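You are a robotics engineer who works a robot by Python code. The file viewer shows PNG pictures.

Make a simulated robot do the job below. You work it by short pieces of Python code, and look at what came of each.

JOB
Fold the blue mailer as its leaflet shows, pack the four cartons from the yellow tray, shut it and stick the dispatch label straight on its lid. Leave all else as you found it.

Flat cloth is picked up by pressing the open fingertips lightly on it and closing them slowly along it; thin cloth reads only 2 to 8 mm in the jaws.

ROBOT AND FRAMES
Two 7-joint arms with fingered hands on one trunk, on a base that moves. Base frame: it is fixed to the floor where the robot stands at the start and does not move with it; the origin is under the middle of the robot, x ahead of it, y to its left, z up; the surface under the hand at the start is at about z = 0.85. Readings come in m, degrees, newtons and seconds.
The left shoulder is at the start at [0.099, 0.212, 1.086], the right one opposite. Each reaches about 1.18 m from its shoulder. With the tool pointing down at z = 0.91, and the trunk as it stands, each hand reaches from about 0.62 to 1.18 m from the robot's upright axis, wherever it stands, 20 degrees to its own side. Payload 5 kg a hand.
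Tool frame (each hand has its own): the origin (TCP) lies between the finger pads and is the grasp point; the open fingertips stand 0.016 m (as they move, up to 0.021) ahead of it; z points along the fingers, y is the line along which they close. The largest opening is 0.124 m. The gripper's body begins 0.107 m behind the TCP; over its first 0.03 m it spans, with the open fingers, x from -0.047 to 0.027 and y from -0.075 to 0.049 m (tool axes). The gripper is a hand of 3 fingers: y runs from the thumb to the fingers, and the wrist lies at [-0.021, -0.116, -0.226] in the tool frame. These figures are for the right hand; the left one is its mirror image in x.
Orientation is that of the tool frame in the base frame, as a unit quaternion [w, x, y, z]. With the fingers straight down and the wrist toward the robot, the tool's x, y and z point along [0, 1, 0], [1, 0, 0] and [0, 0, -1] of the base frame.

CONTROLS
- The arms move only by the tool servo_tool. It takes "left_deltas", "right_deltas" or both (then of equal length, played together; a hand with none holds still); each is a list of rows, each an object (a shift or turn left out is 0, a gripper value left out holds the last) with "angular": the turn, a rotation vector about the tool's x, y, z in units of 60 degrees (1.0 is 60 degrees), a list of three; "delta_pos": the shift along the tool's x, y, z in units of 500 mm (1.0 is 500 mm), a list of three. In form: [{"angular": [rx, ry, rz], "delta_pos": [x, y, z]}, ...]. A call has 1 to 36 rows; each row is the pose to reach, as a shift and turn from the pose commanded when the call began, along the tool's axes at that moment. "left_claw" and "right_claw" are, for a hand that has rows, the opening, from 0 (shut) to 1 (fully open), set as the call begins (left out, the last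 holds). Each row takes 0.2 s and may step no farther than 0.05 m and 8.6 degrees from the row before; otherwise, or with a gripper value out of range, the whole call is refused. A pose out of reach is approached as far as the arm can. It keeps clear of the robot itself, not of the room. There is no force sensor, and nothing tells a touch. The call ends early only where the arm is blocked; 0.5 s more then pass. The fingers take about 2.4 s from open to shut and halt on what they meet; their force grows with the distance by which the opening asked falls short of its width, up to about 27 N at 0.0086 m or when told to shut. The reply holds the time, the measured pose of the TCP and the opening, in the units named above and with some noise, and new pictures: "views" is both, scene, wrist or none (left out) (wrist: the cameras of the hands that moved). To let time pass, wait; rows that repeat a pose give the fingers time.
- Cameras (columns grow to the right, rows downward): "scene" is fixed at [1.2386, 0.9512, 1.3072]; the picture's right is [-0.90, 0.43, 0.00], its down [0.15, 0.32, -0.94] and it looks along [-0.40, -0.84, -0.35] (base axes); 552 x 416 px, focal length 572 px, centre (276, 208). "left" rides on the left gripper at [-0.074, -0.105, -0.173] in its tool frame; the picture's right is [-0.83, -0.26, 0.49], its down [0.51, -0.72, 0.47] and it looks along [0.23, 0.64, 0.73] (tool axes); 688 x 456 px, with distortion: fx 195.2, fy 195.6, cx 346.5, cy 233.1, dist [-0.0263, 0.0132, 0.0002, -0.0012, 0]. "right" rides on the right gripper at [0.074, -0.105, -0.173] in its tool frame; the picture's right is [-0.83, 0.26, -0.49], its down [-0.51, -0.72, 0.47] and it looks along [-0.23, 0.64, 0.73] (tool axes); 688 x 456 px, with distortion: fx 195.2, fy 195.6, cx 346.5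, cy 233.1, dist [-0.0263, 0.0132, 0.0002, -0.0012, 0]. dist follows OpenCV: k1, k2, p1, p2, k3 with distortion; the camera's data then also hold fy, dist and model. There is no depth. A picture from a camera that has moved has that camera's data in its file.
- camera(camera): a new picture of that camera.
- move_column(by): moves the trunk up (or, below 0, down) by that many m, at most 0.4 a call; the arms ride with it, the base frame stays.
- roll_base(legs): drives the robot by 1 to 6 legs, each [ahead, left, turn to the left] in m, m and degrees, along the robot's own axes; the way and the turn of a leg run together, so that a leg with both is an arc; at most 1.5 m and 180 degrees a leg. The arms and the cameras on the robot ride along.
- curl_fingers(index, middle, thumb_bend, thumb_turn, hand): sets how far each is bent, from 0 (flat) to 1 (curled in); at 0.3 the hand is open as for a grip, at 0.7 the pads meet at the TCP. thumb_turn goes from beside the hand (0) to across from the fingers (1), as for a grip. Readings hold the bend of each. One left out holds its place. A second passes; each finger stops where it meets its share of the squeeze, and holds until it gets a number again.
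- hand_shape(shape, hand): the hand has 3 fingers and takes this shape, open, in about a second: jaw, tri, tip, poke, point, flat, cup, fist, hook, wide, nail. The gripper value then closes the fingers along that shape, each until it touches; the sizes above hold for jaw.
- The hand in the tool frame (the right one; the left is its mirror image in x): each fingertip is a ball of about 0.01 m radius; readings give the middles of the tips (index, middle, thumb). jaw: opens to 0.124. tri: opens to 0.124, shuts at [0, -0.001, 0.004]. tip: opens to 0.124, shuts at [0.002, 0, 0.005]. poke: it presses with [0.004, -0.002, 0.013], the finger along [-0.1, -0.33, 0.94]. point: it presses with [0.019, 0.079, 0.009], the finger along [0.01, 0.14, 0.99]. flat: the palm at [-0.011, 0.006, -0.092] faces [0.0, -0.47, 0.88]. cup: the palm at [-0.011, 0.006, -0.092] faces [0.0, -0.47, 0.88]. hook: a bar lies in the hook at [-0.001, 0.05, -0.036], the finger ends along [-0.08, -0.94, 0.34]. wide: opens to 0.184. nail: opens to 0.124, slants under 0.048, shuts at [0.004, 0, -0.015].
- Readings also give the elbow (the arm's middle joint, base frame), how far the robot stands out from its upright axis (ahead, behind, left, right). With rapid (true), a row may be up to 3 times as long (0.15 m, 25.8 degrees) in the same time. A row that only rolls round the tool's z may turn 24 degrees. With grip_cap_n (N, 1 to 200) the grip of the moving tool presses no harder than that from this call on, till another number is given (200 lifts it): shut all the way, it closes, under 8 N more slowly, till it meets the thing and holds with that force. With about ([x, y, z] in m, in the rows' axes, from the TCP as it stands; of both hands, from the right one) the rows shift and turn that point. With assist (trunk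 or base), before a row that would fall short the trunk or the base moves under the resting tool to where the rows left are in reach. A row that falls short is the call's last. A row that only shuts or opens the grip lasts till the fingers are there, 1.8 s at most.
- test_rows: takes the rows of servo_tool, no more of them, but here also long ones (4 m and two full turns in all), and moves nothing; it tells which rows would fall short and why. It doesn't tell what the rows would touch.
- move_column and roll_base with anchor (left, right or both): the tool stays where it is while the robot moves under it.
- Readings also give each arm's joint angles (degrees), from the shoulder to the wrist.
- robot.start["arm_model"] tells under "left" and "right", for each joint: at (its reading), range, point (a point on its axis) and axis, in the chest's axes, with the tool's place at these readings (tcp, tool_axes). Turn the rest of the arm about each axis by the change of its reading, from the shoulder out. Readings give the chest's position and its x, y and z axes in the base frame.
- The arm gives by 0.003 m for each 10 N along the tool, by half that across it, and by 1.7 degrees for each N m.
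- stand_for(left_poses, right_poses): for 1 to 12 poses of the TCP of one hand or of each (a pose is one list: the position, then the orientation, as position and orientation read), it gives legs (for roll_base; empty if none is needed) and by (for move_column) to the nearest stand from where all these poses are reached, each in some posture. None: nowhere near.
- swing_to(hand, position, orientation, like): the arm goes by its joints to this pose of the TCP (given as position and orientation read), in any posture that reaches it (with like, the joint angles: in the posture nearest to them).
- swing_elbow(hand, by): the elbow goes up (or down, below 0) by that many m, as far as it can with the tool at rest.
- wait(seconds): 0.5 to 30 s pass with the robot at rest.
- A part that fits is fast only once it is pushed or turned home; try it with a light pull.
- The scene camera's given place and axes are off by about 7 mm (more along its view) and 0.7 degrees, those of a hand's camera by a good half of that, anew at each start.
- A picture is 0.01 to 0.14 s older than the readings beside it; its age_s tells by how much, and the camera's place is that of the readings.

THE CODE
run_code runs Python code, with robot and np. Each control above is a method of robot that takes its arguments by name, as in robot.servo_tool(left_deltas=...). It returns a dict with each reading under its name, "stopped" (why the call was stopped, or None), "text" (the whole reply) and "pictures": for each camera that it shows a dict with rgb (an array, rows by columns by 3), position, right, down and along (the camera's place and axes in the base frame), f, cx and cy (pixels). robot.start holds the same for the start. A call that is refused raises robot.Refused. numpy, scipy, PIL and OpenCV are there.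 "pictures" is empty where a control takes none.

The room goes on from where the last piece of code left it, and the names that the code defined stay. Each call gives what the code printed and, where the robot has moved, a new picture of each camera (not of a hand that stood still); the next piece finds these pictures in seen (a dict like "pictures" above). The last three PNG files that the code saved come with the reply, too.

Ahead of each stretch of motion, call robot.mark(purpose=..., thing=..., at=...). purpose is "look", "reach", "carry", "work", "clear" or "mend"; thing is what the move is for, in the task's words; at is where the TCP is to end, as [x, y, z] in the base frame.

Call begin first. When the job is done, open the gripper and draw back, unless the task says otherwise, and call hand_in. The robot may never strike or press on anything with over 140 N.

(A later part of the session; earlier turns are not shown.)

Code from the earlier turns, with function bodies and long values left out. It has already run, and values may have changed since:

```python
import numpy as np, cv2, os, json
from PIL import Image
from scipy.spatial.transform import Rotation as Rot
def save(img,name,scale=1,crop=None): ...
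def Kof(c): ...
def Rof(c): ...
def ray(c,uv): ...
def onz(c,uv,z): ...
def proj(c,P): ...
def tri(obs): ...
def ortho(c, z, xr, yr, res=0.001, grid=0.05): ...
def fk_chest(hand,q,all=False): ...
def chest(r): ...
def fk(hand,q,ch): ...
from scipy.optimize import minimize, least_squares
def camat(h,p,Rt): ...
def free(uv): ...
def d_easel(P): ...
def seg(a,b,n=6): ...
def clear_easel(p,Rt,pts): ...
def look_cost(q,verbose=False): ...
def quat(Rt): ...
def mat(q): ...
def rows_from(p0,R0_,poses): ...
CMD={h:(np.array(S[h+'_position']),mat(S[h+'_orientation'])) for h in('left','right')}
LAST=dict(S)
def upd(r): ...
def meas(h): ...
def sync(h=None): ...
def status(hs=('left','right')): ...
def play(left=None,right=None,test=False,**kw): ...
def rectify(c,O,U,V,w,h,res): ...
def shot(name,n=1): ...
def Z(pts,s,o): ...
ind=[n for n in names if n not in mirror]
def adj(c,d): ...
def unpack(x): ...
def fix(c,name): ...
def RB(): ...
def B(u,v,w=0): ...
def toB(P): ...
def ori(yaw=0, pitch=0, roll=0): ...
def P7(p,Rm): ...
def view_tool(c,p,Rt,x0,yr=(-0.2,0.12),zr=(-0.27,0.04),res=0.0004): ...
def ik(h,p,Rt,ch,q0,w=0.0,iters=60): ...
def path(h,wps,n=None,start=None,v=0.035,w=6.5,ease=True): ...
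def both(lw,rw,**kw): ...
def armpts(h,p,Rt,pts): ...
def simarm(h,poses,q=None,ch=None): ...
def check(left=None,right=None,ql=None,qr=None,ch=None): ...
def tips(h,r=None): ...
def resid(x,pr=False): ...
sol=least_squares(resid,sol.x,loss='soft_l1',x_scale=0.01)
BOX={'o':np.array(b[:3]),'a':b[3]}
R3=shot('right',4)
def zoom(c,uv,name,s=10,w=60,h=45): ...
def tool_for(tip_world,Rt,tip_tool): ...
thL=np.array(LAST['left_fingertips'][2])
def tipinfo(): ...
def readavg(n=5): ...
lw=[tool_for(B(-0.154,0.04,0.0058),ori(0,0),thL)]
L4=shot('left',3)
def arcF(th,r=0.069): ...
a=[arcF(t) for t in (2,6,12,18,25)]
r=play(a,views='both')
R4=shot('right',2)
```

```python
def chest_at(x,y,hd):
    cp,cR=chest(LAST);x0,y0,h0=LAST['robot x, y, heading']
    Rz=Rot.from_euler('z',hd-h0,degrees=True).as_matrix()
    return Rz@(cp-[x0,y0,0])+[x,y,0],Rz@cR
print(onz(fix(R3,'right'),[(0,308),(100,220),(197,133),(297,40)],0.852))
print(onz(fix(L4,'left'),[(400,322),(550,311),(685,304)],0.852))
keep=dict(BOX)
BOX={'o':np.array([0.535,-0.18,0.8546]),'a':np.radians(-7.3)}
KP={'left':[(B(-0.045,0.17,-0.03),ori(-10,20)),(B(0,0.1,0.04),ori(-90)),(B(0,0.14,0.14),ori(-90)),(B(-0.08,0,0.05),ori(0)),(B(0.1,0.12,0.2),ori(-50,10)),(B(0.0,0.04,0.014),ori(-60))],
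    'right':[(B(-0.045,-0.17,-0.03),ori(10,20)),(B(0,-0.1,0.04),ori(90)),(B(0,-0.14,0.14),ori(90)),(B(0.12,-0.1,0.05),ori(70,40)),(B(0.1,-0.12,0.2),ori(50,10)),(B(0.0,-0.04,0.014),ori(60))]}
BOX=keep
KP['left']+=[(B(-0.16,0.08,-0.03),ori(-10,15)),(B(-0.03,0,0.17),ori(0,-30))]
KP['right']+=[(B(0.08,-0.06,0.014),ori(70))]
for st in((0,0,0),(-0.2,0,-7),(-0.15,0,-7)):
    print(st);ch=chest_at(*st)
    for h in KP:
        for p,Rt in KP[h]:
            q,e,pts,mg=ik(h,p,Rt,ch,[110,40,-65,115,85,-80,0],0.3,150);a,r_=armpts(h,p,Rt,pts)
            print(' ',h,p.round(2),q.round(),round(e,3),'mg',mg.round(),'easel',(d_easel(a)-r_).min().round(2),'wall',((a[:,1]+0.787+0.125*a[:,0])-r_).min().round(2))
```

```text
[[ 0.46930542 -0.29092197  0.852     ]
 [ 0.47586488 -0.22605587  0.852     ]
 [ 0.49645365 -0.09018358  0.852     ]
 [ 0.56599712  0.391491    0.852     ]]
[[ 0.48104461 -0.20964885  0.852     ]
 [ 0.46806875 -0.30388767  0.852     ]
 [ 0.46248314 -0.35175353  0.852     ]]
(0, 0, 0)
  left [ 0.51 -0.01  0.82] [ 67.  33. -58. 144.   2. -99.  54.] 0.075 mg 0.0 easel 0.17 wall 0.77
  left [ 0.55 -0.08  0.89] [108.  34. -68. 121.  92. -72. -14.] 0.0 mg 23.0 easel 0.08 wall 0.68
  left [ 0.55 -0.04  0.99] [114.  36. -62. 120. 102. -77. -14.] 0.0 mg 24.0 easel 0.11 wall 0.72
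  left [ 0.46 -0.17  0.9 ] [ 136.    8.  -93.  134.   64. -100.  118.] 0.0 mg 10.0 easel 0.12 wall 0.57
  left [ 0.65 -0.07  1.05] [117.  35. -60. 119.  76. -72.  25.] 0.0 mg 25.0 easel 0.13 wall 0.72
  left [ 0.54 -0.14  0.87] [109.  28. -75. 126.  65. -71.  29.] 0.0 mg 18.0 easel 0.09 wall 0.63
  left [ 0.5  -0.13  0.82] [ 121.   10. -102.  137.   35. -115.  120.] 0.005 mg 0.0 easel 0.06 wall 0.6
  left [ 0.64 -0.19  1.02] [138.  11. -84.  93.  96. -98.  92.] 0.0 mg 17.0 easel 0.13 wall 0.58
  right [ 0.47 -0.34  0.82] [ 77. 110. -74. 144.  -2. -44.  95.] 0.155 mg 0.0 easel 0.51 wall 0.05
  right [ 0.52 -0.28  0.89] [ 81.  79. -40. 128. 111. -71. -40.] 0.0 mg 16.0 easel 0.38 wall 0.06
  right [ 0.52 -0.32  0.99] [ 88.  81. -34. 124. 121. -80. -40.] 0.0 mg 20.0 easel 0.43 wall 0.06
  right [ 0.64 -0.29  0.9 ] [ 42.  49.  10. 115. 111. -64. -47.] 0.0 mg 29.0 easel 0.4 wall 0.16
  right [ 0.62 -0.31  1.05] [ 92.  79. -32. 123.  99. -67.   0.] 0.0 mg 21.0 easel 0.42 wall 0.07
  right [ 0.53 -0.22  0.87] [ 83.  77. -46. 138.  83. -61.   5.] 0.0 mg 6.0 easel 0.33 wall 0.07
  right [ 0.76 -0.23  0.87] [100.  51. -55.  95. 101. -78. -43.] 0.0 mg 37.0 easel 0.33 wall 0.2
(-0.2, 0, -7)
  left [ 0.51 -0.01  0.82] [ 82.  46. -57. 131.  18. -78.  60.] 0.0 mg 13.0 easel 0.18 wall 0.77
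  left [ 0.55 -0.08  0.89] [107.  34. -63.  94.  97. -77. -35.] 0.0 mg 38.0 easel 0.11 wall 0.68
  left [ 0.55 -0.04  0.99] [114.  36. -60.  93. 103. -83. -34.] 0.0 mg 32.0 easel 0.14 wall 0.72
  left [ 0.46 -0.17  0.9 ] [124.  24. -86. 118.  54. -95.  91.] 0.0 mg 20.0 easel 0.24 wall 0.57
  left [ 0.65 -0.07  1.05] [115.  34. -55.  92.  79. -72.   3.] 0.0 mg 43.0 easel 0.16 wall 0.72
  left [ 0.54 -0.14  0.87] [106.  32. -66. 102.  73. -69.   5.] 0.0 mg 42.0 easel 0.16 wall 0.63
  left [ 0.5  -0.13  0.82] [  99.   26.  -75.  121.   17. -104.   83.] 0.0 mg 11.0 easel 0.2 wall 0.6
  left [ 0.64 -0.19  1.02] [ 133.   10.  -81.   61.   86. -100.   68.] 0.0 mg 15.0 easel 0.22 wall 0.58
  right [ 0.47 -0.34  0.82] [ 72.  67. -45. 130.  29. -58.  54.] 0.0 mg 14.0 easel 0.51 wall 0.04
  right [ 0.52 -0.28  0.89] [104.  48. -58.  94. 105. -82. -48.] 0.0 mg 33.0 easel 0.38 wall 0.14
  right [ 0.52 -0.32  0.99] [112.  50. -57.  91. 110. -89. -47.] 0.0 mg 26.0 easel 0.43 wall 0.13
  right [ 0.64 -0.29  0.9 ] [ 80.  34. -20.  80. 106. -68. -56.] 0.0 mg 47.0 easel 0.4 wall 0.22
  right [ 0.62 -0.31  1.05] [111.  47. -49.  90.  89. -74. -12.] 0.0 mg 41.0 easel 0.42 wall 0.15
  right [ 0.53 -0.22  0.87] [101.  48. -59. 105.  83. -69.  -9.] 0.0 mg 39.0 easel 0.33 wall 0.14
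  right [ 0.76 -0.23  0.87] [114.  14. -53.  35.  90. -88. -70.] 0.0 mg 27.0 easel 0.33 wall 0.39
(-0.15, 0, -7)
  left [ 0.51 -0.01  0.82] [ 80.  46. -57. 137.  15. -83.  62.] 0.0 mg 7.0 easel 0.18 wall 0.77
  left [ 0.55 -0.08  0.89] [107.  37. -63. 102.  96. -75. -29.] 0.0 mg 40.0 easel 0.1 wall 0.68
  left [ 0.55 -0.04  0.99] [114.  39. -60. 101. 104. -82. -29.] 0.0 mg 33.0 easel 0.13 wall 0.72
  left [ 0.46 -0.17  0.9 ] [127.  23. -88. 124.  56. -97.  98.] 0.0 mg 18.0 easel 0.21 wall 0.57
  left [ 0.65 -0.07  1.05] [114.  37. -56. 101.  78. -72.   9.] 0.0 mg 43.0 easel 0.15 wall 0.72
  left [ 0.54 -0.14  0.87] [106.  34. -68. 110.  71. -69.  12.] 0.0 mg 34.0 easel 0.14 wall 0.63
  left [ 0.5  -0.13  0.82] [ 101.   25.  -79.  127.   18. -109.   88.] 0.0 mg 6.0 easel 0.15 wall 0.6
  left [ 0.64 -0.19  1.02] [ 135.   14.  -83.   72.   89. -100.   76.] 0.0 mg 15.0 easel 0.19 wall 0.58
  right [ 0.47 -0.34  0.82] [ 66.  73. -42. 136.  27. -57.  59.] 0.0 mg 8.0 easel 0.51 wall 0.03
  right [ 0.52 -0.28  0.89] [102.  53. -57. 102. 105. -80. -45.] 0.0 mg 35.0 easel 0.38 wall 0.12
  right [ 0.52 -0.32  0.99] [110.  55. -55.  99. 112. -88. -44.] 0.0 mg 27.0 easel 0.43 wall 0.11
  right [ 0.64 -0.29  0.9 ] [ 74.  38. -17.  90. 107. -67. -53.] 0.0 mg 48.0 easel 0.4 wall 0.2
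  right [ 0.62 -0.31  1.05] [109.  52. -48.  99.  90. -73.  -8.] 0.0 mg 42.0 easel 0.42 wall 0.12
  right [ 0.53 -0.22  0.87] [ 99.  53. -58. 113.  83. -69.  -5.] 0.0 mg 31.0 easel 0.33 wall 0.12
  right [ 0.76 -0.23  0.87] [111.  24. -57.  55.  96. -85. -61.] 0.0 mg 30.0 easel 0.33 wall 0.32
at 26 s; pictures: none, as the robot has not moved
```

```python
robot.mark(purpose='reach',thing='blue mailer (stand for folding at the table edge)',at=CMD['left'][0].round(3).tolist())
r=robot.roll_base(legs=[[-0.18,0.015,-4]],anchor='both');upd(r);print(r['text']);status();tipinfo()
```

```text
t: 30.2
left_position: [0.5526, -0.1526, 0.8756]
left_orientation: [0.0, 0.641, 0.768, -0.002]
left_finger_gap: 0.1383
left_shape: fingers
left_bend: [0.0, 0.0, 0.37, 1.0]
left_fingertips: [[-0.0161, 0.119, -0.0307], [0.0149, 0.1304, -0.0242], [-0.0031, -0.0332, -0.0175]]
left_joint angles: [134.9, 14.6, -101.5, 102.8, 61.1, -87.5, 105.0]
left_elbow: [0.4032, 0.2833, 1.1775]
right_position: [0.6874, -0.2485, 0.8697]
right_orientation: [-0.003, 0.169, 0.986, 0.0]
right_finger_gap: 0.0362
right_shape: jaw
right_bend: [0.58, 0.58, 0.59, 1.0]
right_fingertips: [[0.0084, 0.0273, 0.0047], [-0.0165, 0.0285, 0.0042], [0.0015, -0.0289, 0.0043]]
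right_joint angles: [104.5, 38.6, -53.9, 72.8, 94.2, -80.9, -46.6]
right_elbow: [0.2616, -0.4961, 0.9885]
trunk travel left (down, up): [-0.295, 0.268]
robot x, y, heading: [-0.1789, 0.0231, -3.4]
stands out: [0.932, 0.295, 0.369, 0.581]
chest position: [-0.0988, 0.0156, 1.1182]
chest axes: [[0.8159, -0.0519, -0.5759], [0.0633, 0.998, -0.0002], [0.5747, -0.0363, 0.8175]]
t 30.2 stopped None
left [ 0.5526 -0.1526  0.8756] err mm [3.4 4.9 1. ] deg [-0.2  0.1  0.2] gap 0.1383 q [134.9, 14.6, -101.5, 102.8, 61.1, -87.5, 105.0] elbow [0.4032, 0.2833, 1.1775] bend [0.0, 0.0, 0.37, 1.0]
right [ 0.6874 -0.2485  0.8697] err mm [4.5 5.6 1.6] deg [0.1 0.3 0.4] gap 0.0362 q [104.5, 38.6, -53.9, 72.8, 94.2, -80.9, -46.6] elbow [0.2616, -0.4961, 0.9885] bend [0.58, 0.58, 0.59, 1.0]
left tool [[-0.0161, 0.119, -0.0307], [0.0149, 0.1304, -0.0242], [-0.0031, -0.0332, -0.0175]] box [[8.7, 32.1, 51.3], [20.0, 63.2, 44.7], [-143.6, 44.6, 38.6]]
right tool [[0.0084, 0.0273, 0.0047], [-0.0165, 0.0285, 0.0042], [0.0015, -0.0289, 0.0043]] box [[11.5, -42.4, 10.4], [33.8, -53.7, 10.7], [-10.2, -94.7, 10.8]]
at 30 s; pictures: scene, right, left
```

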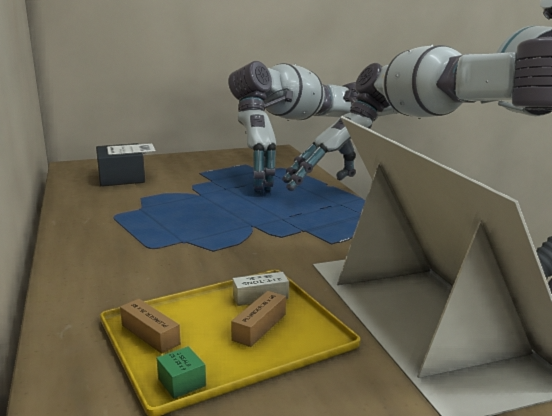

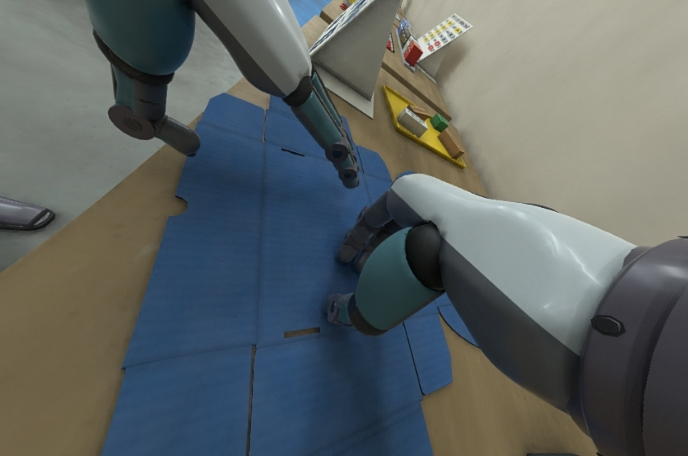

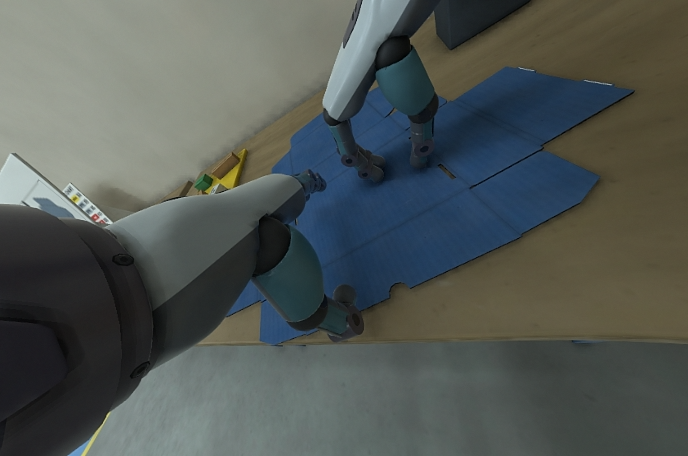

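```python
sync()
CMD['right']=(CMD['right'][0]-[0,0,0.0014],CMD['right'][1])
def mir(P,su,sv): return [(u*su,v*sv) for u,v in P]
notch=[(-0.152+0.0113*np.sin(t),0.0113*np.cos(t)) for t in np.linspace(0,np.pi,7)]
ear=[(0.082,0.1173),(0.082,0.187),(0.087,0.192),(0.134,0.192),(0.150,0.168),(0.150,0.1173)]
wing=[(0.157,0.110)]+[(0.221-0.064*np.cos(t),0.110+0.063*np.sin(t)) for t in np.linspace(0.2,np.pi/2,6)]+[(0.2775,0.173),(0.305,0.110)]
wing=[(0.157,0.110),(0.160,0.122),(0.169,0.137),(0.183,0.152),(0.2,0.164),(0.221,0.173),(0.2775,0.173),(0.305,0.110)]
tk=[(0.3075,0.105)]+[(0.354+0.018*np.sin(t),0.086+0.018*np.cos(t)) for t in np.linspace(0,np.pi/2,4)]
PAN={'base':(None,None,None,[(-0.0802,-0.1195),(-0.0802,0.1195),(0.0802,0.1195),(0.0802,-0.1195)]),
 'F':('base',(-0.0802,0),(0,1),[(-0.0802,-0.1175),(-0.0802,0.1175),(-0.152,0.1175)]+notch+[(-0.152,-0.1175)]),
 'K':('base',(0.0802,0),(0,-1),[(0.0802,-0.1175),(0.0802,0.1175),(0.154,0.1175),(0.154,-0.1175)]),
 'lid':('K',(0.154,0),(0,-1),[(0.154,-0.110),(0.154,0.110),(0.3075,0.110),(0.3075,-0.110)]),
 'T':('lid',(0.3075,0),(0,-1),tk+mir(tk[::-1],1,-1))}
for s,n in((1,'L'),(-1,'R')):
    PAN['eF'+n]=('F',(0,0.1173*s),(s,0),mir(ear,-1,s));PAN['eK'+n]=('K',(0,0.1173*s),(s,0),mir(ear,1,s))
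    PAN['W'+n]=('lid',(0,0.110*s),(s,0),mir(wing,1,s))
    PAN['S'+n]=('base',(0,0.1195*s),(s,0),mir([(-0.08,0.1195),(-0.08,0.1937),(0.08,0.1937),(0.08,0.1195)],1,s))
    PAN['P'+n]=('S'+n,(0,0.1937*s),(s,0),mir([(-0.0735,0.1937),(-0.0735,0.2),(0.0735,0.2),(0.0735,0.1937)],1,s))
    PAN['I'+n]=('P'+n,(0,0.2*s),(s,0),mir([(-0.0735,0.2),(-0.073,0.2714),(0.073,0.2714),(0.0735,0.2)],1,s))
M={k:0.0 for k in PAN if k!='base'};M.update(x=BOX['o'][0],y=BOX['o'][1],z=BOX['o'][2],yaw=np.degrees(BOX['a']),pitch=0.,roll=0.)
for n in 'LR': M.pop('P'+n)
def frames(m):
    T={'base':(Rot.from_euler('ZYX',[m['yaw'],m['pitch'],m['roll']],degrees=True).as_matrix(),np.array([m['x'],m['y'],m['z']]))}
    for k,(par,pt,ax,poly) in PAN.items():
        if par is None: continue
        ang=m['I'+k[1]]/2 if k[0] in 'PI' else m[k]
        Rh=Rot.from_rotvec(np.radians(ang)*np.array([*ax,0.])).as_matrix();c=np.array([*pt,0.]);Rp,tp=T[par]
        T[k]=(Rp@Rh,Rp@(c-Rh@c)+tp)
    return T
def on(m,k,u,v,w=0):
    Rk,tk_=frames(m)[k];return Rk@np.array([u,v,w])+tk_
DENSE={}
for k in PAN:
    P=np.array(PAN[k][3]);o=[]
    for a_,b2 in zip(P,np.roll(P,-1,0)):
        n=max(1,int(np.linalg.norm(b2-a_)/0.02));o+=list(np.linspace(a_,b2,n,endpoint=False))
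    DENSE[k]=np.c_[np.array(o),np.zeros(len(o))]
def polys(m): return {k:DENSE[k]@Rk.T+t for k,(Rk,t) in frames(m).items()}
def overlay(c,m,name=None,s=2,crop=None,gain=1.3,extra=None):
    im=cv2.resize(np.clip(c['rgb']*gain,0,255).astype(np.uint8),None,fx=s,fy=s,interpolation=cv2.INTER_CUBIC)
    for k,P in polys(m).items():
        uv=proj(c,P)*s-0.5
        for a_,b2 in zip(uv,np.roll(uv,-1,0)):
            if max(np.abs(a_).max(),np.abs(b2).max())<1000*s: cv2.line(im,tuple((a_*16).astype(int).tolist()),tuple((b2*16).astype(int).tolist()),(255,60,60),1,cv2.LINE_AA,4)
    if extra is not None:
        for p in proj(c,extra)*s: cv2.drawMarker(im,(int(p[0]),int(p[1])),(255,255,0),cv2.MARKER_CROSS,9,1)
    if crop: im=im[int(crop[1]*s):int(crop[3]*s),int(crop[0]*s):int(crop[2]*s)]
    if name: Image.fromarray(im).save(name)
    return im
def masks(c):
    hsv=cv2.cvtColor(cv2.GaussianBlur(c['rgb'],(3,3),0.6),cv2.COLOR_RGB2HSV).astype(int);H,Sa,V=hsv[...,0],hsv[...,1],hsv[...,2]
    blue=(H>=101)&(H<=116)&(Sa>85)&(V>28)
    wood=(H>=10)&(H<=32)&(Sa>55)&(V>35)
    return blue,wood
def look3(n=2):
    global V3
    V3={k:fix(shot(k,n),k) for k in('scene','left','right')};return V3
def cost_m(m,cams,MK,ign):
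    Ps=polys(m);tot=0
    for k,c in cams.items():
        blue,wood=MK[k];im=np.zeros((blue.shape[0]*2,blue.shape[1]*2),np.uint8)
        for P in Ps.values():
            uv=proj(c,P)*2-0.5;uv=uv[np.abs(uv).max(1)<3000]
            if len(uv)>2: cv2.fillPoly(im,[(uv*16).astype(np.int32)],1,cv2.LINE_8,4)
        im=cv2.erode(im,np.ones((2,2),np.uint8)) if False else im
        f=cv2.resize(im.astype(np.float32),(blue.shape[1],blue.shape[0]),interpolation=cv2.INTER_AREA)
        tot+=(f[wood].sum()+(1-f[blue]).sum())*(3 if k=='scene' else 1)
    return tot
def fit(m,keys,cams=None,rounds=(4,2,1,0.5,0.25)):
    cams=cams or V3;MK={k:masks(c) for k,c in cams.items()};m=dict(m)
    step={k:(0.001 if k in('x','y','z') else 0.4 if k in('yaw','pitch','roll') else 2.0) for k in keys}
    best=cost_m(m,cams,MK,None)
    for sc_ in rounds:
        for it in range(12):
            imp=False
            for k in keys:
                for sg in(1,-1):
                    ok=False
                    while True:
                        t=dict(m);t[k]+=sg*sc_*step[k];c_=cost_m(t,cams,MK,None)
                        if c_<best-0.5: best=c_;m=t;imp=ok=True
                        else: break
                    if ok: break
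            if not imp: break
    print('fit',round(best),{k:round(float(m[k]),4 if k in('x','y','z') else 1) for k in keys});return m
def setbox(m): BOX['o']=np.array([m['x'],m['y'],m['z']]);BOX['a']=np.radians(m['yaw'])
def show(m,cams=None,s=2,**kw):
    for k,c in (cams or V3).items(): overlay(c,m,f'ov_{k}.png',s=(s+1 if k=='scene' else s),crop=((80,30,430,290) if k=='scene' else None),**kw)
import time;t0=time.time()
look3();M=fit(M,['x','y','yaw']);setbox(M);show(M);print(time.time()-t0)
```

```text
fit 2671 {'x': 0.6732, 'y': -0.1817, 'yaw': 9.4}
3.4040026664733887
at 30 s; pictures: ov_scene.png, ov_left.png, ov_right.png
```

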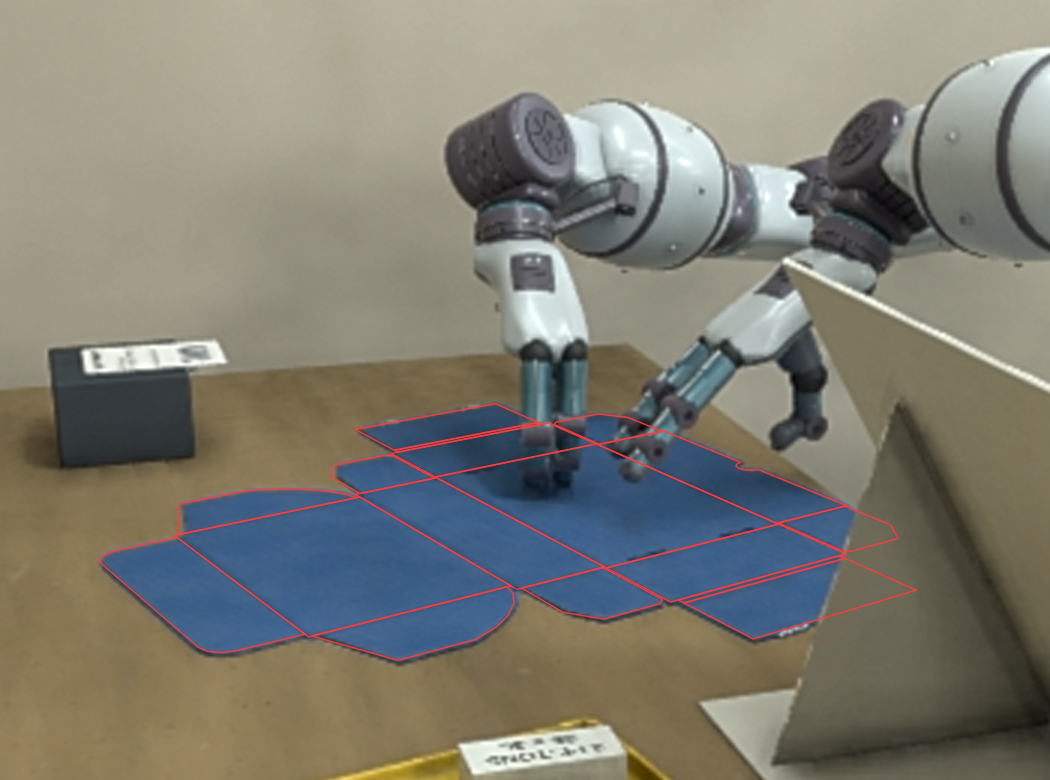

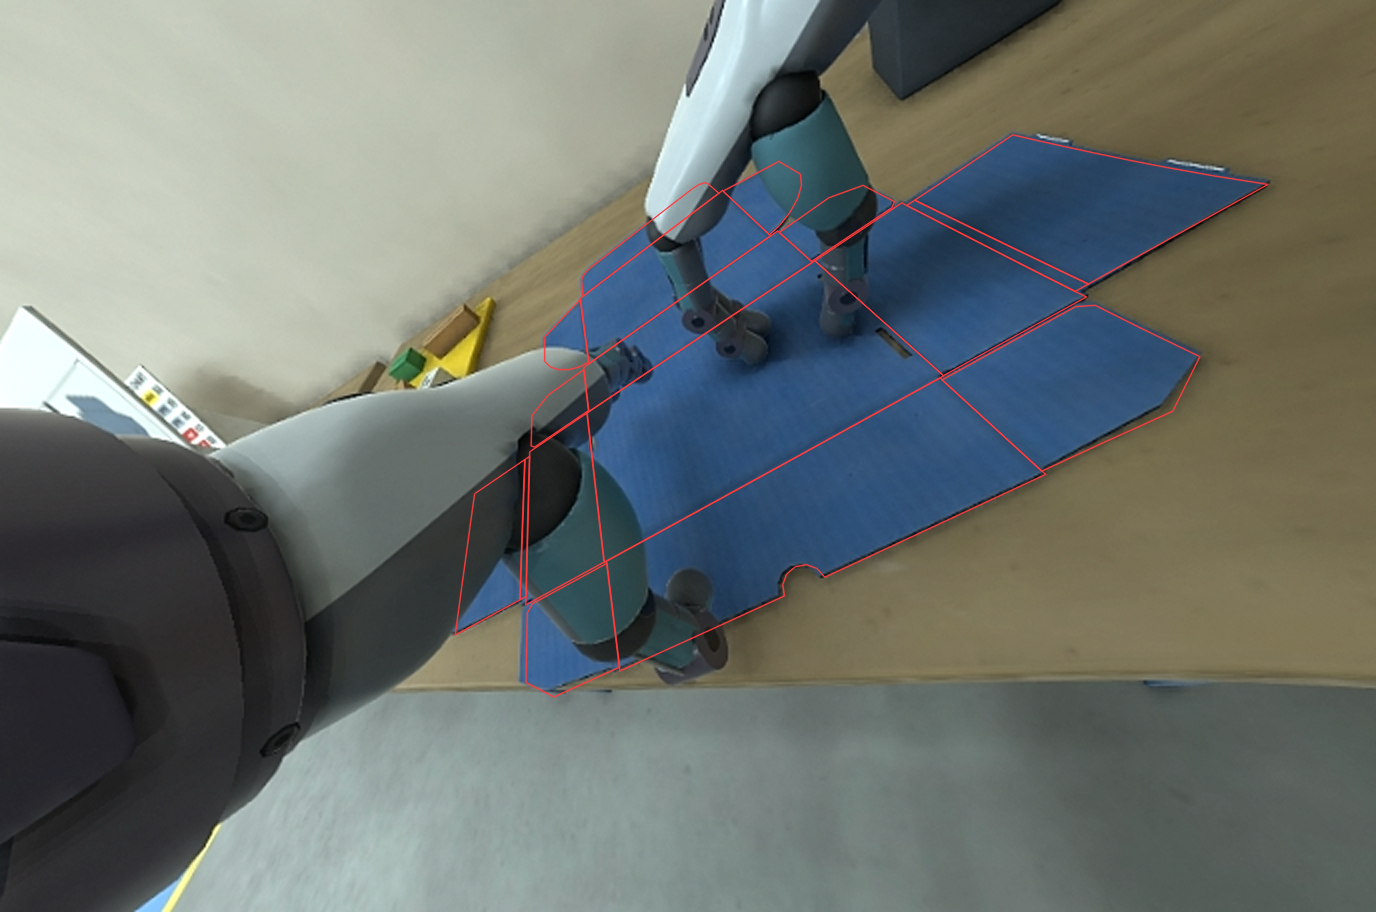

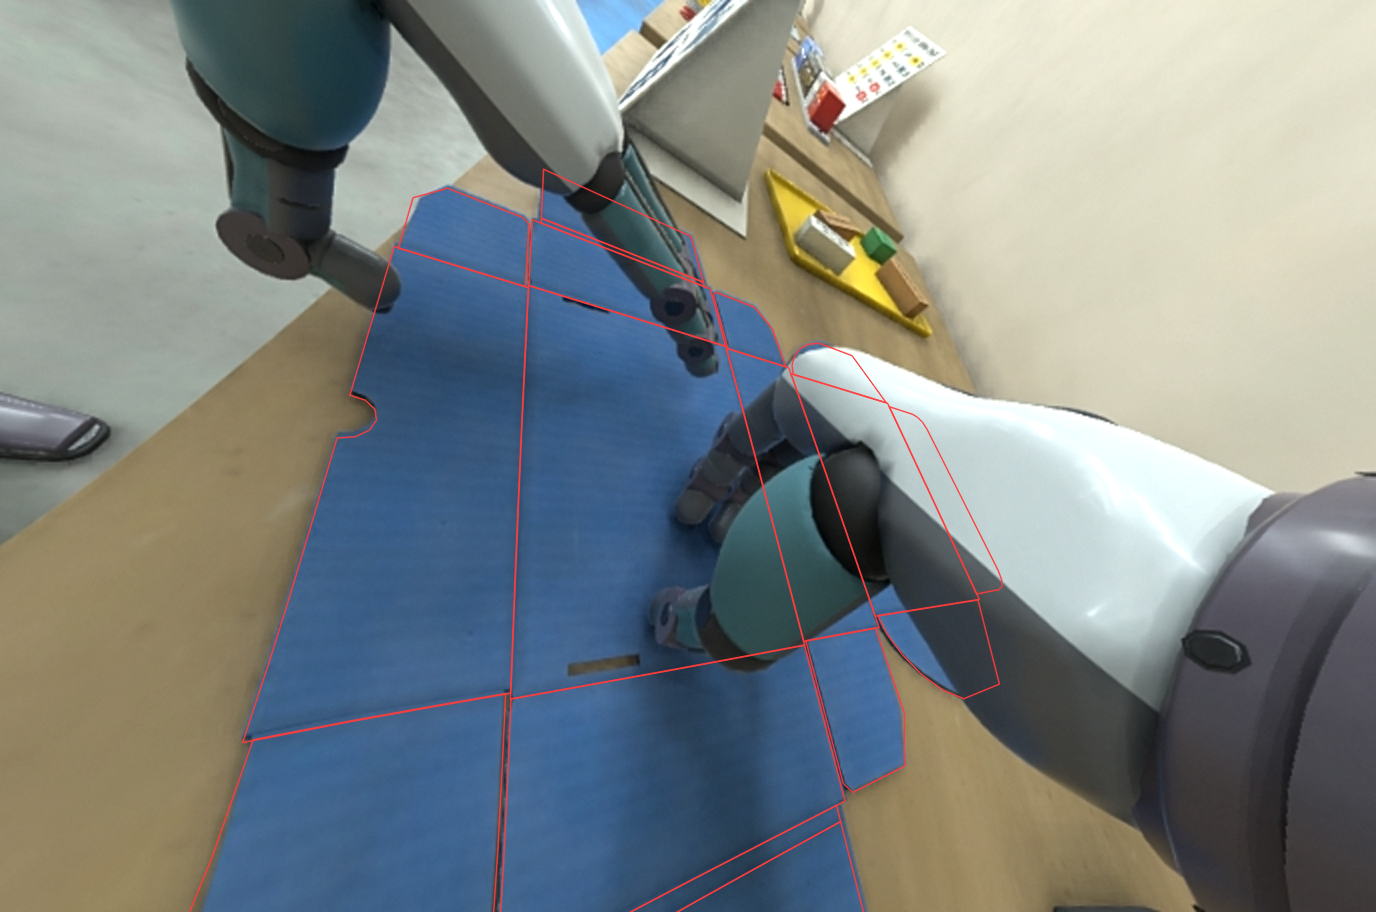

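```python
ear=[(0.082,0.1173),(0.082,0.187),(0.087,0.192),(0.134,0.192),(0.147,0.168),(0.150,0.1173)]
for s,n in((1,'L'),(-1,'R')):
    PAN['eF'+n]=('F',(0,0.1173*s),(s,0),mir(ear,-1,s));PAN['eK'+n]=('K',(0,0.1173*s),(s,0),mir(ear,1,s))
for k in PAN:
    P=np.array(PAN[k][3]);o=[]
    for a_,b2 in zip(P,np.roll(P,-1,0)):
        n=max(1,int(np.linalg.norm(b2-a_)/0.02));o+=list(np.linspace(a_,b2,n,endpoint=False))
    DENSE[k]=np.c_[np.array(o),np.zeros(len(o))]
midL=np.array(LAST['left_fingertips'][1]);idxL=np.array(LAST['left_fingertips'][0])
Rdrag=ori(0,-12,-14)
print((Rdrag@midL)[2],(Rdrag@idxL)[2],(Rdrag@thL)[2])
Rdrag=ori(0,-12,0)
dvec=0.045*np.array([-0.99,0.139,0])
l1=tool_for(B(0.015,0.055,0.0080),Rdrag,midL);l2=(l1[0]+dvec,Rdrag)
r1=(B(0.0,-0.068,0.024),ori(60));r2=(r1[0]+dvec,r1[1])
a=path('left',[l1],n=4);b_=path('right',[r1],n=4)
a+=path('left',[l2],n=6,start=l1);b_+=path('right',[r2],n=6,start=r1)
check(a,b_)
robot.mark(purpose='work',thing='blue mailer (slide its front wall over the table edge)',at=l2[0].round(3).tolist())
r=play(a,b_);status();tipinfo()
look3();M['x']+=dvec[0];M['y']+=dvec[1];M=fit(M,['x','y','yaw']);setbox(M)
overlay(V3['right'],M,'a.png',s=2,crop=(60,40,480,456))
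```

```text
-0.006942950862928855 0.00902551714443868 0.023333678970730506
left n 10 err 0.0 margin 20 easel 0.199 @ 3 wall 0.572 table 0.145 q end [125.  16. -90. 103.  65. -95.  99.] elbow [0.41 0.3  1.11]
right n 10 err 0.0 margin 35 easel 0.332 @ 9 wall 0.214 table 0.068 q end [103.  44. -55.  84.  96. -78. -40.] elbow [ 0.23 -0.53  0.99]
arm-arm 0.051 @ 3
t 33.4 stopped None
left [ 0.5073 -0.1566  0.8655] err mm [ 1.2 -1.4 -0.6] deg [-0.1 -0.4  0.4] gap 0.1381 q [132.7, 15.8, -97.9, 103.3, 70.7, -87.5, 102.2] elbow [0.4012, 0.2948, 1.1647] bend [0.0, 0.0, 0.37, 1.0]
right [ 0.6407 -0.2436  0.8796] err mm [ 0.9 -1.   1. ] deg [-0.6  0.1  0.1] gap 0.0365 q [102.3, 43.8, -53.2, 83.9, 94.2, -79.5, -40.0] elbow [0.231, -0.5277, 0.9814] bend [0.58, 0.58, 0.59, 1.0]
left tool [[-0.0161, 0.119, -0.0307], [0.0148, 0.1316, -0.0231], [-0.0031, -0.0332, -0.0175]] box [[-36.7, 36.7, 17.1], [-26.1, 67.6, 7.0], [-188.6, 48.7, 34.7]]
right tool [[0.0084, 0.0273, 0.0047], [-0.0165, 0.0285, 0.0042], [0.0005, -0.0297, 0.0035]] box [[-35.9, -27.9, 20.0], [-13.7, -39.3, 20.5], [-57.5, -81.2, 21.8]]
fit 2759 {'x': 0.6729, 'y': -0.1805, 'yaw': 9.4}
at 33 s; pictures: scene, right, left, a.png
```

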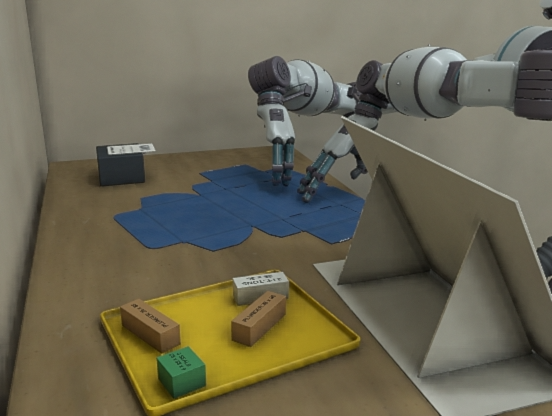

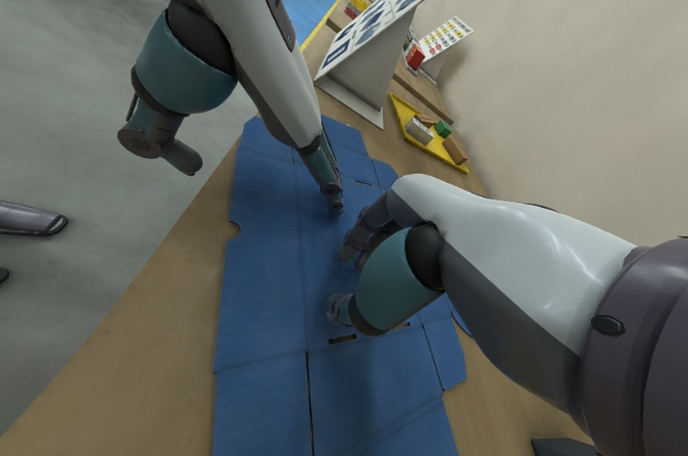

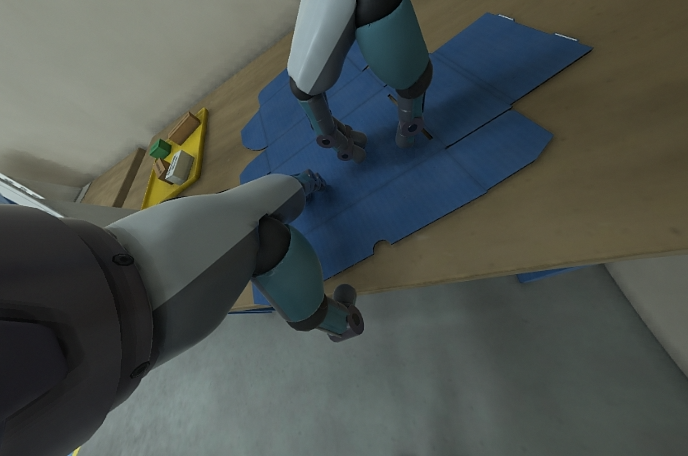

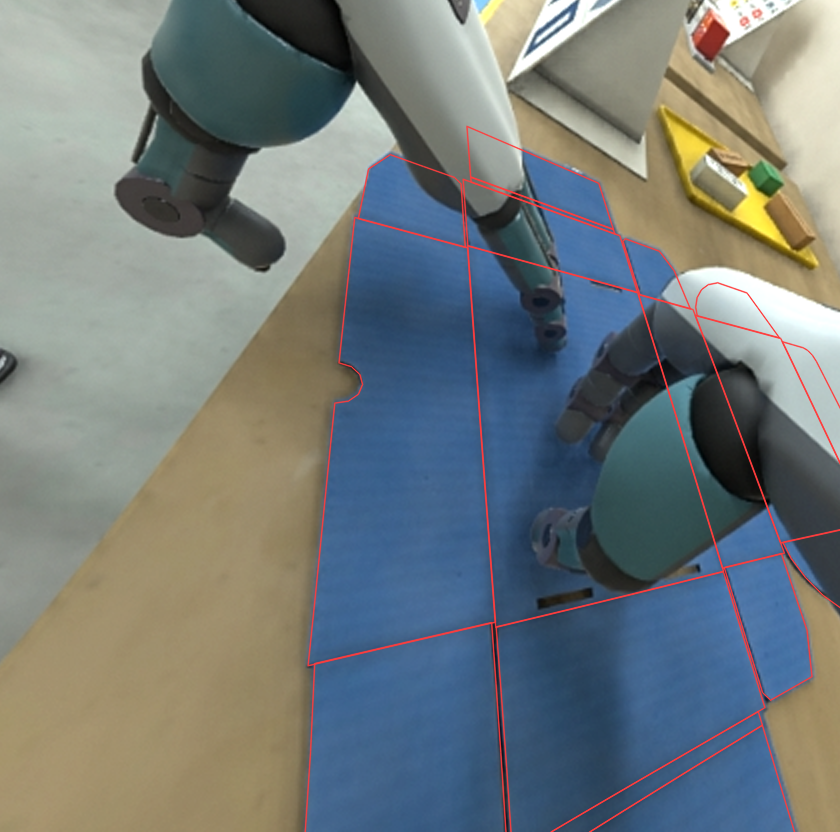

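```python
def resid2(x): return np.r_[resid(x),(x[2]-0.852)/0.0001]
sol=least_squares(resid2,sol.x,loss='soft_l1',x_scale=0.01);resid(sol.x,True)
b,DC,F=unpack(sol.x);print(b[:3],np.degrees(b[3]))
for n in DC: print(n,(DC[n][:3]*1000).round(1),np.degrees(DC[n][3:]).round(2))
print({n:(F[n]*1000).round(1).tolist() for n in ind})
look3();M['z']=0.852;M=fit(M,['x','y','yaw']);setbox(M)
for k in V3: fit(M,['x','y','yaw'],{k:V3[k]})
```

```text
right 0.41 {'lfL': [1.8, -0.3]}
scene 0.6 {'w2R': [3.0, -0.4], 'obL': [1.5, 0.0]}
left 0.27 {}
left 0.47 {}
right 0.32 {}
tip scene [-0.8 -0.6]
tip scene [0.5 0.4]
tip scene [ 0.5 -0.7]
tip scene [ 0.8 -0.9]
tip scene [ 0.1 -1.3]
tip right [ 0.6 -2.2]
tip right [ 1.  -0.9]
[ 0.67017564 -0.18028901  0.85202487] 10.068510714552627
scene [ 4.9  2.9 -5.7] [-0.04  0.22 -0.47]
left [ 0.6 -2.9 -4.1] [-0.05  0.16 -0.25]
right [ 3.5 -2.7  7.9] [-0.26 -0.27 -0.43]
{'bb': [80.4, 119.8], 'ib': [73.2, 271.9], 'eb': [134.3, 192.4], 'w1': [278.1, 173.0], 'w2': [221.2, 173.6], 'lh': [154.3, 111.0], 'lf': [307.3, 108.9], 'n': [-152.4, 11.3], 'ft': [-152.2, 117.5], 's1': [58.5, 115.0], 's2': [25.4, 114.9], 'ob': [80.1, 194.1]}
fit 2992 {'x': 0.6734, 'y': -0.181, 'yaw': 9.4}
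fit 318 {'x': 0.6749, 'y': -0.1795, 'yaw': 9.6}
fit 792 {'x': 0.6744, 'y': -0.1815, 'yaw': 9.2}
fit 1690 {'x': 0.6729, 'y': -0.1812, 'yaw': 9.4}
at 33 s; pictures: none, as the robot has not moved
```

```python
lw=[tool_for(B(-0.172,0.042,0.022),ori(0,-2),thL),tool_for(B(-0.164,0.042,0.0080),ori(0,0),thL)]
rw=[(B(0.012,-0.062,0.020),ori(60)),(B(0.015,-0.062,0.0095),ori(60))]
a,b_=both(lw,rw,v=0.012)
l3=tool_for(B(-0.153,0.042,0.0080),ori(0,0),thL)
a+=path('left',[l3],n=4,start=a[-1])
check(a,b_)
robot.mark(purpose='reach',thing='front wall of the blue mailer',at=l3[0].round(3).tolist())
r=play(a,b_);status();tipinfo()
look3();m2=fit(M,['x','y','yaw'])
zoom(V3['right'],proj(V3['right'],tips('left')[[2]])[0],'a.png',10,40,30)
```

```text
left n 11 err 0.0 margin 18 easel 0.197 @ 10 wall 0.564 table 0.111 q end [120.  16. -89. 103.  49. -97.  98.] elbow [0.41 0.29 1.06]
right n 11 err 0.0 margin 36 easel 0.332 @ 0 wall 0.223 table 0.065 q end [105.  37. -55.  71.  94. -79. -46.] elbow [ 0.27 -0.49  0.99]
arm-arm 0.058 @ 0
t 36.1 stopped None
left [ 0.5459 -0.1577  0.8445] err mm [-1.6 -2.   1.2] deg [-0.3  0.1 -0. ] gap 0.1421 q [132.9, 14.1, -102.9, 103.3, 58.8, -86.3, 106.1] elbow [0.4054, 0.2754, 1.1605] bend [0.0, 0.0, 0.37, 1.0]
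right [ 0.6997 -0.2406  0.8688] err mm [ 1.3 -0.9  7.3] deg [-0.4 -0.2  0.2] gap 0.0367 q [105.1, 37.1, -54.2, 71.3, 92.9, -80.0, -46.1] elbow [0.2686, -0.4879, 0.9889] bend [0.59, 0.58, 0.58, 1.0]
left tool [[-0.0161, 0.119, -0.0307], [0.0146, 0.1319, -0.0243], [-0.0022, -0.0372, -0.0157]] box [[-2.9, 27.9, 22.9], [10.0, 58.5, 16.3], [-159.2, 41.7, 8.3]]
right tool [[0.0082, 0.0264, 0.0053], [-0.0165, 0.0285, 0.0042], [-0.0003, -0.0305, 0.004]] box [[22.2, -36.2, 11.3], [44.6, -46.6, 12.5], [1.3, -89.8, 13.0]]
fit 5420 {'x': 0.6734, 'y': -0.1815, 'yaw': 9.0}
a.png offset 105 135 scale 10
at 36 s; pictures: scene, right, left, a.png
```

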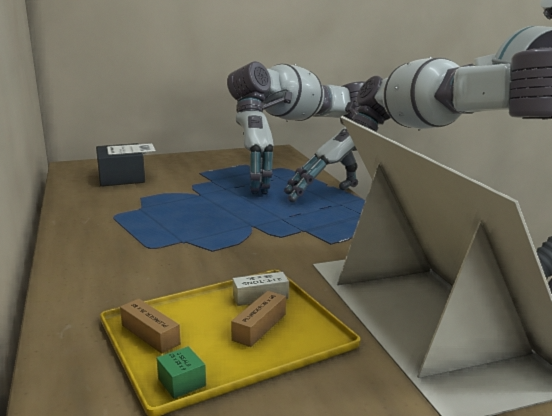

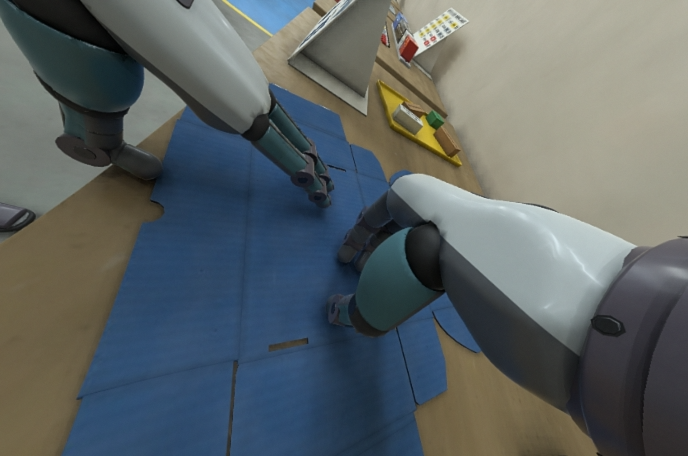

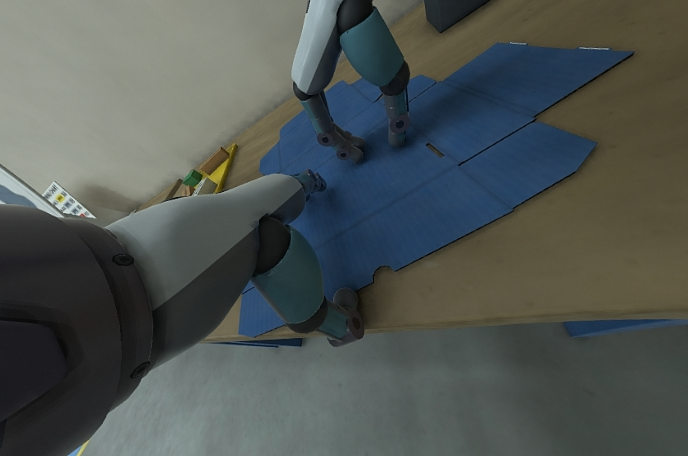

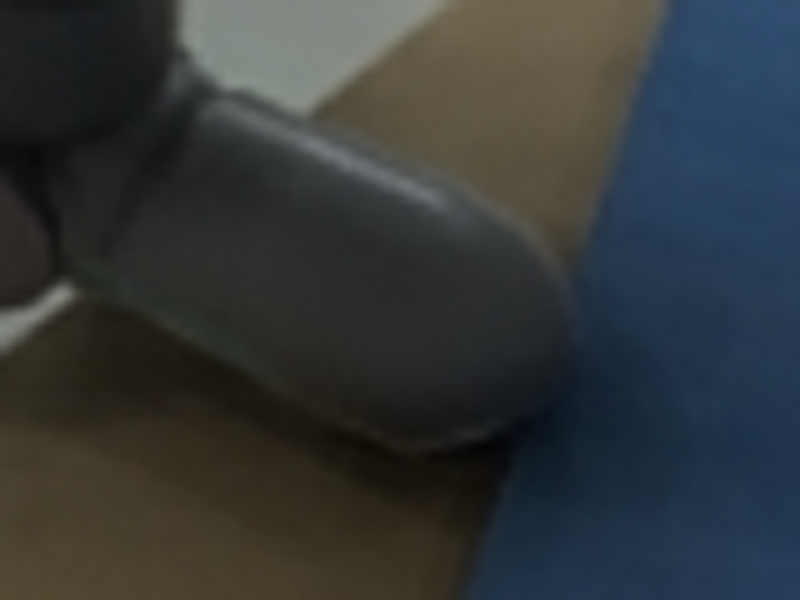

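```python
def arcF(th,r=0.0675,v=0.042):
    t=np.radians(th);return tool_for(B(-0.080-r*np.cos(t)-0.005,v,-0.001+r*np.sin(t)+0.0095),ori(0,0),thL)
a=[arcF(t) for t in (1.5,4,8,14,20,26)]
robot.mark(purpose='work',thing='front wall of the blue mailer',at=a[-1][0].round(3).tolist())
r=play(a,views='both');status();tipinfo()
look3();m2=fit(M,['F'])
overlay(V3['right'],m2,'a.png',s=2,crop=(30,40,480,456))
```

```text
t 38.5 stopped None
left [ 0.5554 -0.1541  0.8727] err mm [ 0.7  0.4 -0.7] deg [-0.2  0.1  0.1] gap 0.1386 q [133.8, 14.5, -101.6, 102.4, 60.0, -86.7, 104.2] elbow [0.4016, 0.2821, 1.1769] bend [0.0, 0.0, 0.37, 1.0]
right [ 0.6988 -0.2398  0.8694] err mm [ 0.4 -0.1  7.9] deg [-0.1  0.  -0. ] gap 0.0377 q [104.4, 37.0, -54.2, 70.8, 93.1, -79.7, -46.3] elbow [0.2685, -0.483, 0.9907] bend [0.58, 0.58, 0.58, 1.0]
left tool [[-0.0161, 0.119, -0.0307], [0.0146, 0.1319, -0.0243], [-0.0032, -0.0335, -0.0174]] box [[7.0, 30.0, 51.3], [19.9, 60.7, 44.7], [-145.5, 42.6, 38.2]]
right tool [[0.009, 0.0278, 0.005], [-0.0165, 0.0285, 0.0042], [0.0007, -0.0289, 0.0041]] box [[21.5, -33.6, 12.3], [43.9, -45.8, 13.1], [0.3, -86.9, 13.4]]
fit 4429 {'F': 2.5}
at 39 s; pictures: scene, left, a.png
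```

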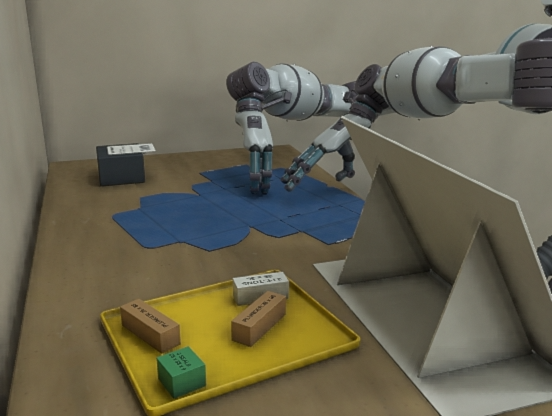

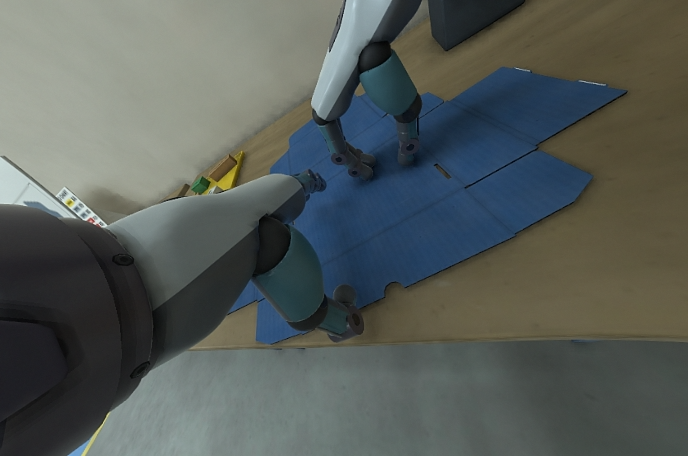

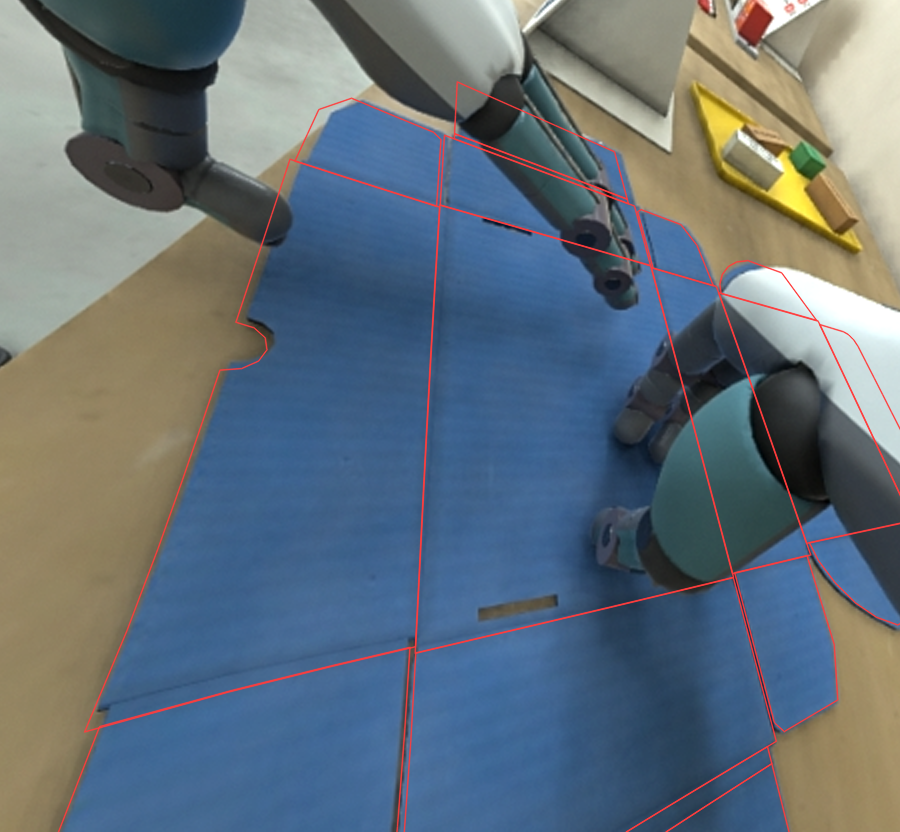

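```python
M['F']=0.;M=fit(M,['x','y','yaw']);setbox(M)
def edge_x(y): return 0.509+0.14*y
yT=-0.185;tgt=np.array([edge_x(yT)+0.052/0.99,yT,0.852]);tyaw=-8.0
print(tgt)
def carry_pose(pose,s):
    Rz=Rot.from_euler('z',(tyaw-M['yaw'])*s,degrees=True).as_matrix();o=BOX['o']
    return (Rz@(pose[0]-o)+o+(tgt-o)*s,Rz@pose[1])
l0=tool_for(B(0.01,0.145,0.028),ori(0,-10),midL)
l1=tool_for(B(0.01,0.15,0.004),ori(0,-12),midL)
r1=(CMD['right'][0]+[0,0,0.004],CMD['right'][1])
a=path('left',[l0,l1],v=0.025);b_=path('right',[r1],n=len(a))
ss=np.linspace(0,1,13)[1:];ss=ss-0.5*np.sin(2*np.pi*ss)/(2*np.pi)
a+=[carry_pose(l1,s) for s in ss];b_+=[carry_pose(r1,s) for s in ss]
check(a,b_)
robot.mark(purpose='work',thing='blue mailer (slide its front over the table edge)',at=a[-1][0].round(3).tolist())
r=play(a,b_);status();tipinfo()
look3();M.update(x=tgt[0],y=tgt[1],yaw=tyaw);M=fit(M,['x','y','yaw'],rounds=(8,4,2,1,.5));setbox(M)
overlay(V3['right'],M,'a.png',s=2,crop=(30,40,480,456))
```

```text
fit 3520 {'x': 0.6754, 'y': -0.1815, 'yaw': 8.4}
[ 0.53562525 -0.185       0.852     ]
left n 17 err 0.0 margin 20 easel 0.197 @ 4 wall 0.594 table 0.139 q end [120.  34. -86. 124.  63. -91.  84.] elbow [0.36 0.44 1.08]
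right n 17 err 0.0 margin 36 easel 0.336 @ 7 wall 0.135 table 0.061 q end [ 95.  58. -54. 107.  87. -68. -14.] elbow [ 0.13 -0.6   0.99]
arm-arm 0.078 @ 0
t 42.4 stopped None
left [ 0.4365 -0.0347  0.8607] err mm [ 3.5 -0.5  1.3] deg [-0.3 -1.7  0.5] gap 0.138 q [133.7, 33.6, -100.3, 124.5, 66.0, -80.6, 90.4] elbow [0.3609, 0.4362, 1.1674] bend [0.0, 0.0, 0.37, 1.0]
right [ 0.5402 -0.2466  0.8678] err mm [-1.   0.7  2.3] deg [ 0.2 -0.1 -0.1] gap 0.0387 q [94.3, 56.9, -51.9, 107.0, 86.1, -69.5, -14.0] elbow [0.1357, -0.5985, 0.9832] bend [0.58, 0.58, 0.57, 1.0]
left tool [[-0.0161, 0.119, -0.0307], [0.0147, 0.1297, -0.0232], [-0.0032, -0.0335, -0.0174]] box [[-101.4, 131.1, 17.8], [-84.1, 158.2, 8.5], [-244.5, 185.3, 31.8]]
right tool [[0.008, 0.0283, 0.0054], [-0.0165, 0.0285, 0.0042], [0.0006, -0.0288, 0.0037]] box [[-128.7, -19.1, 10.5], [-111.4, -36.4, 11.7], [-164.3, -64.4, 12.0]]
fit 16230 {'x': 0.6566, 'y': -0.176, 'yaw': 11.8}
at 42 s; pictures: scene, right, left, a.png
```

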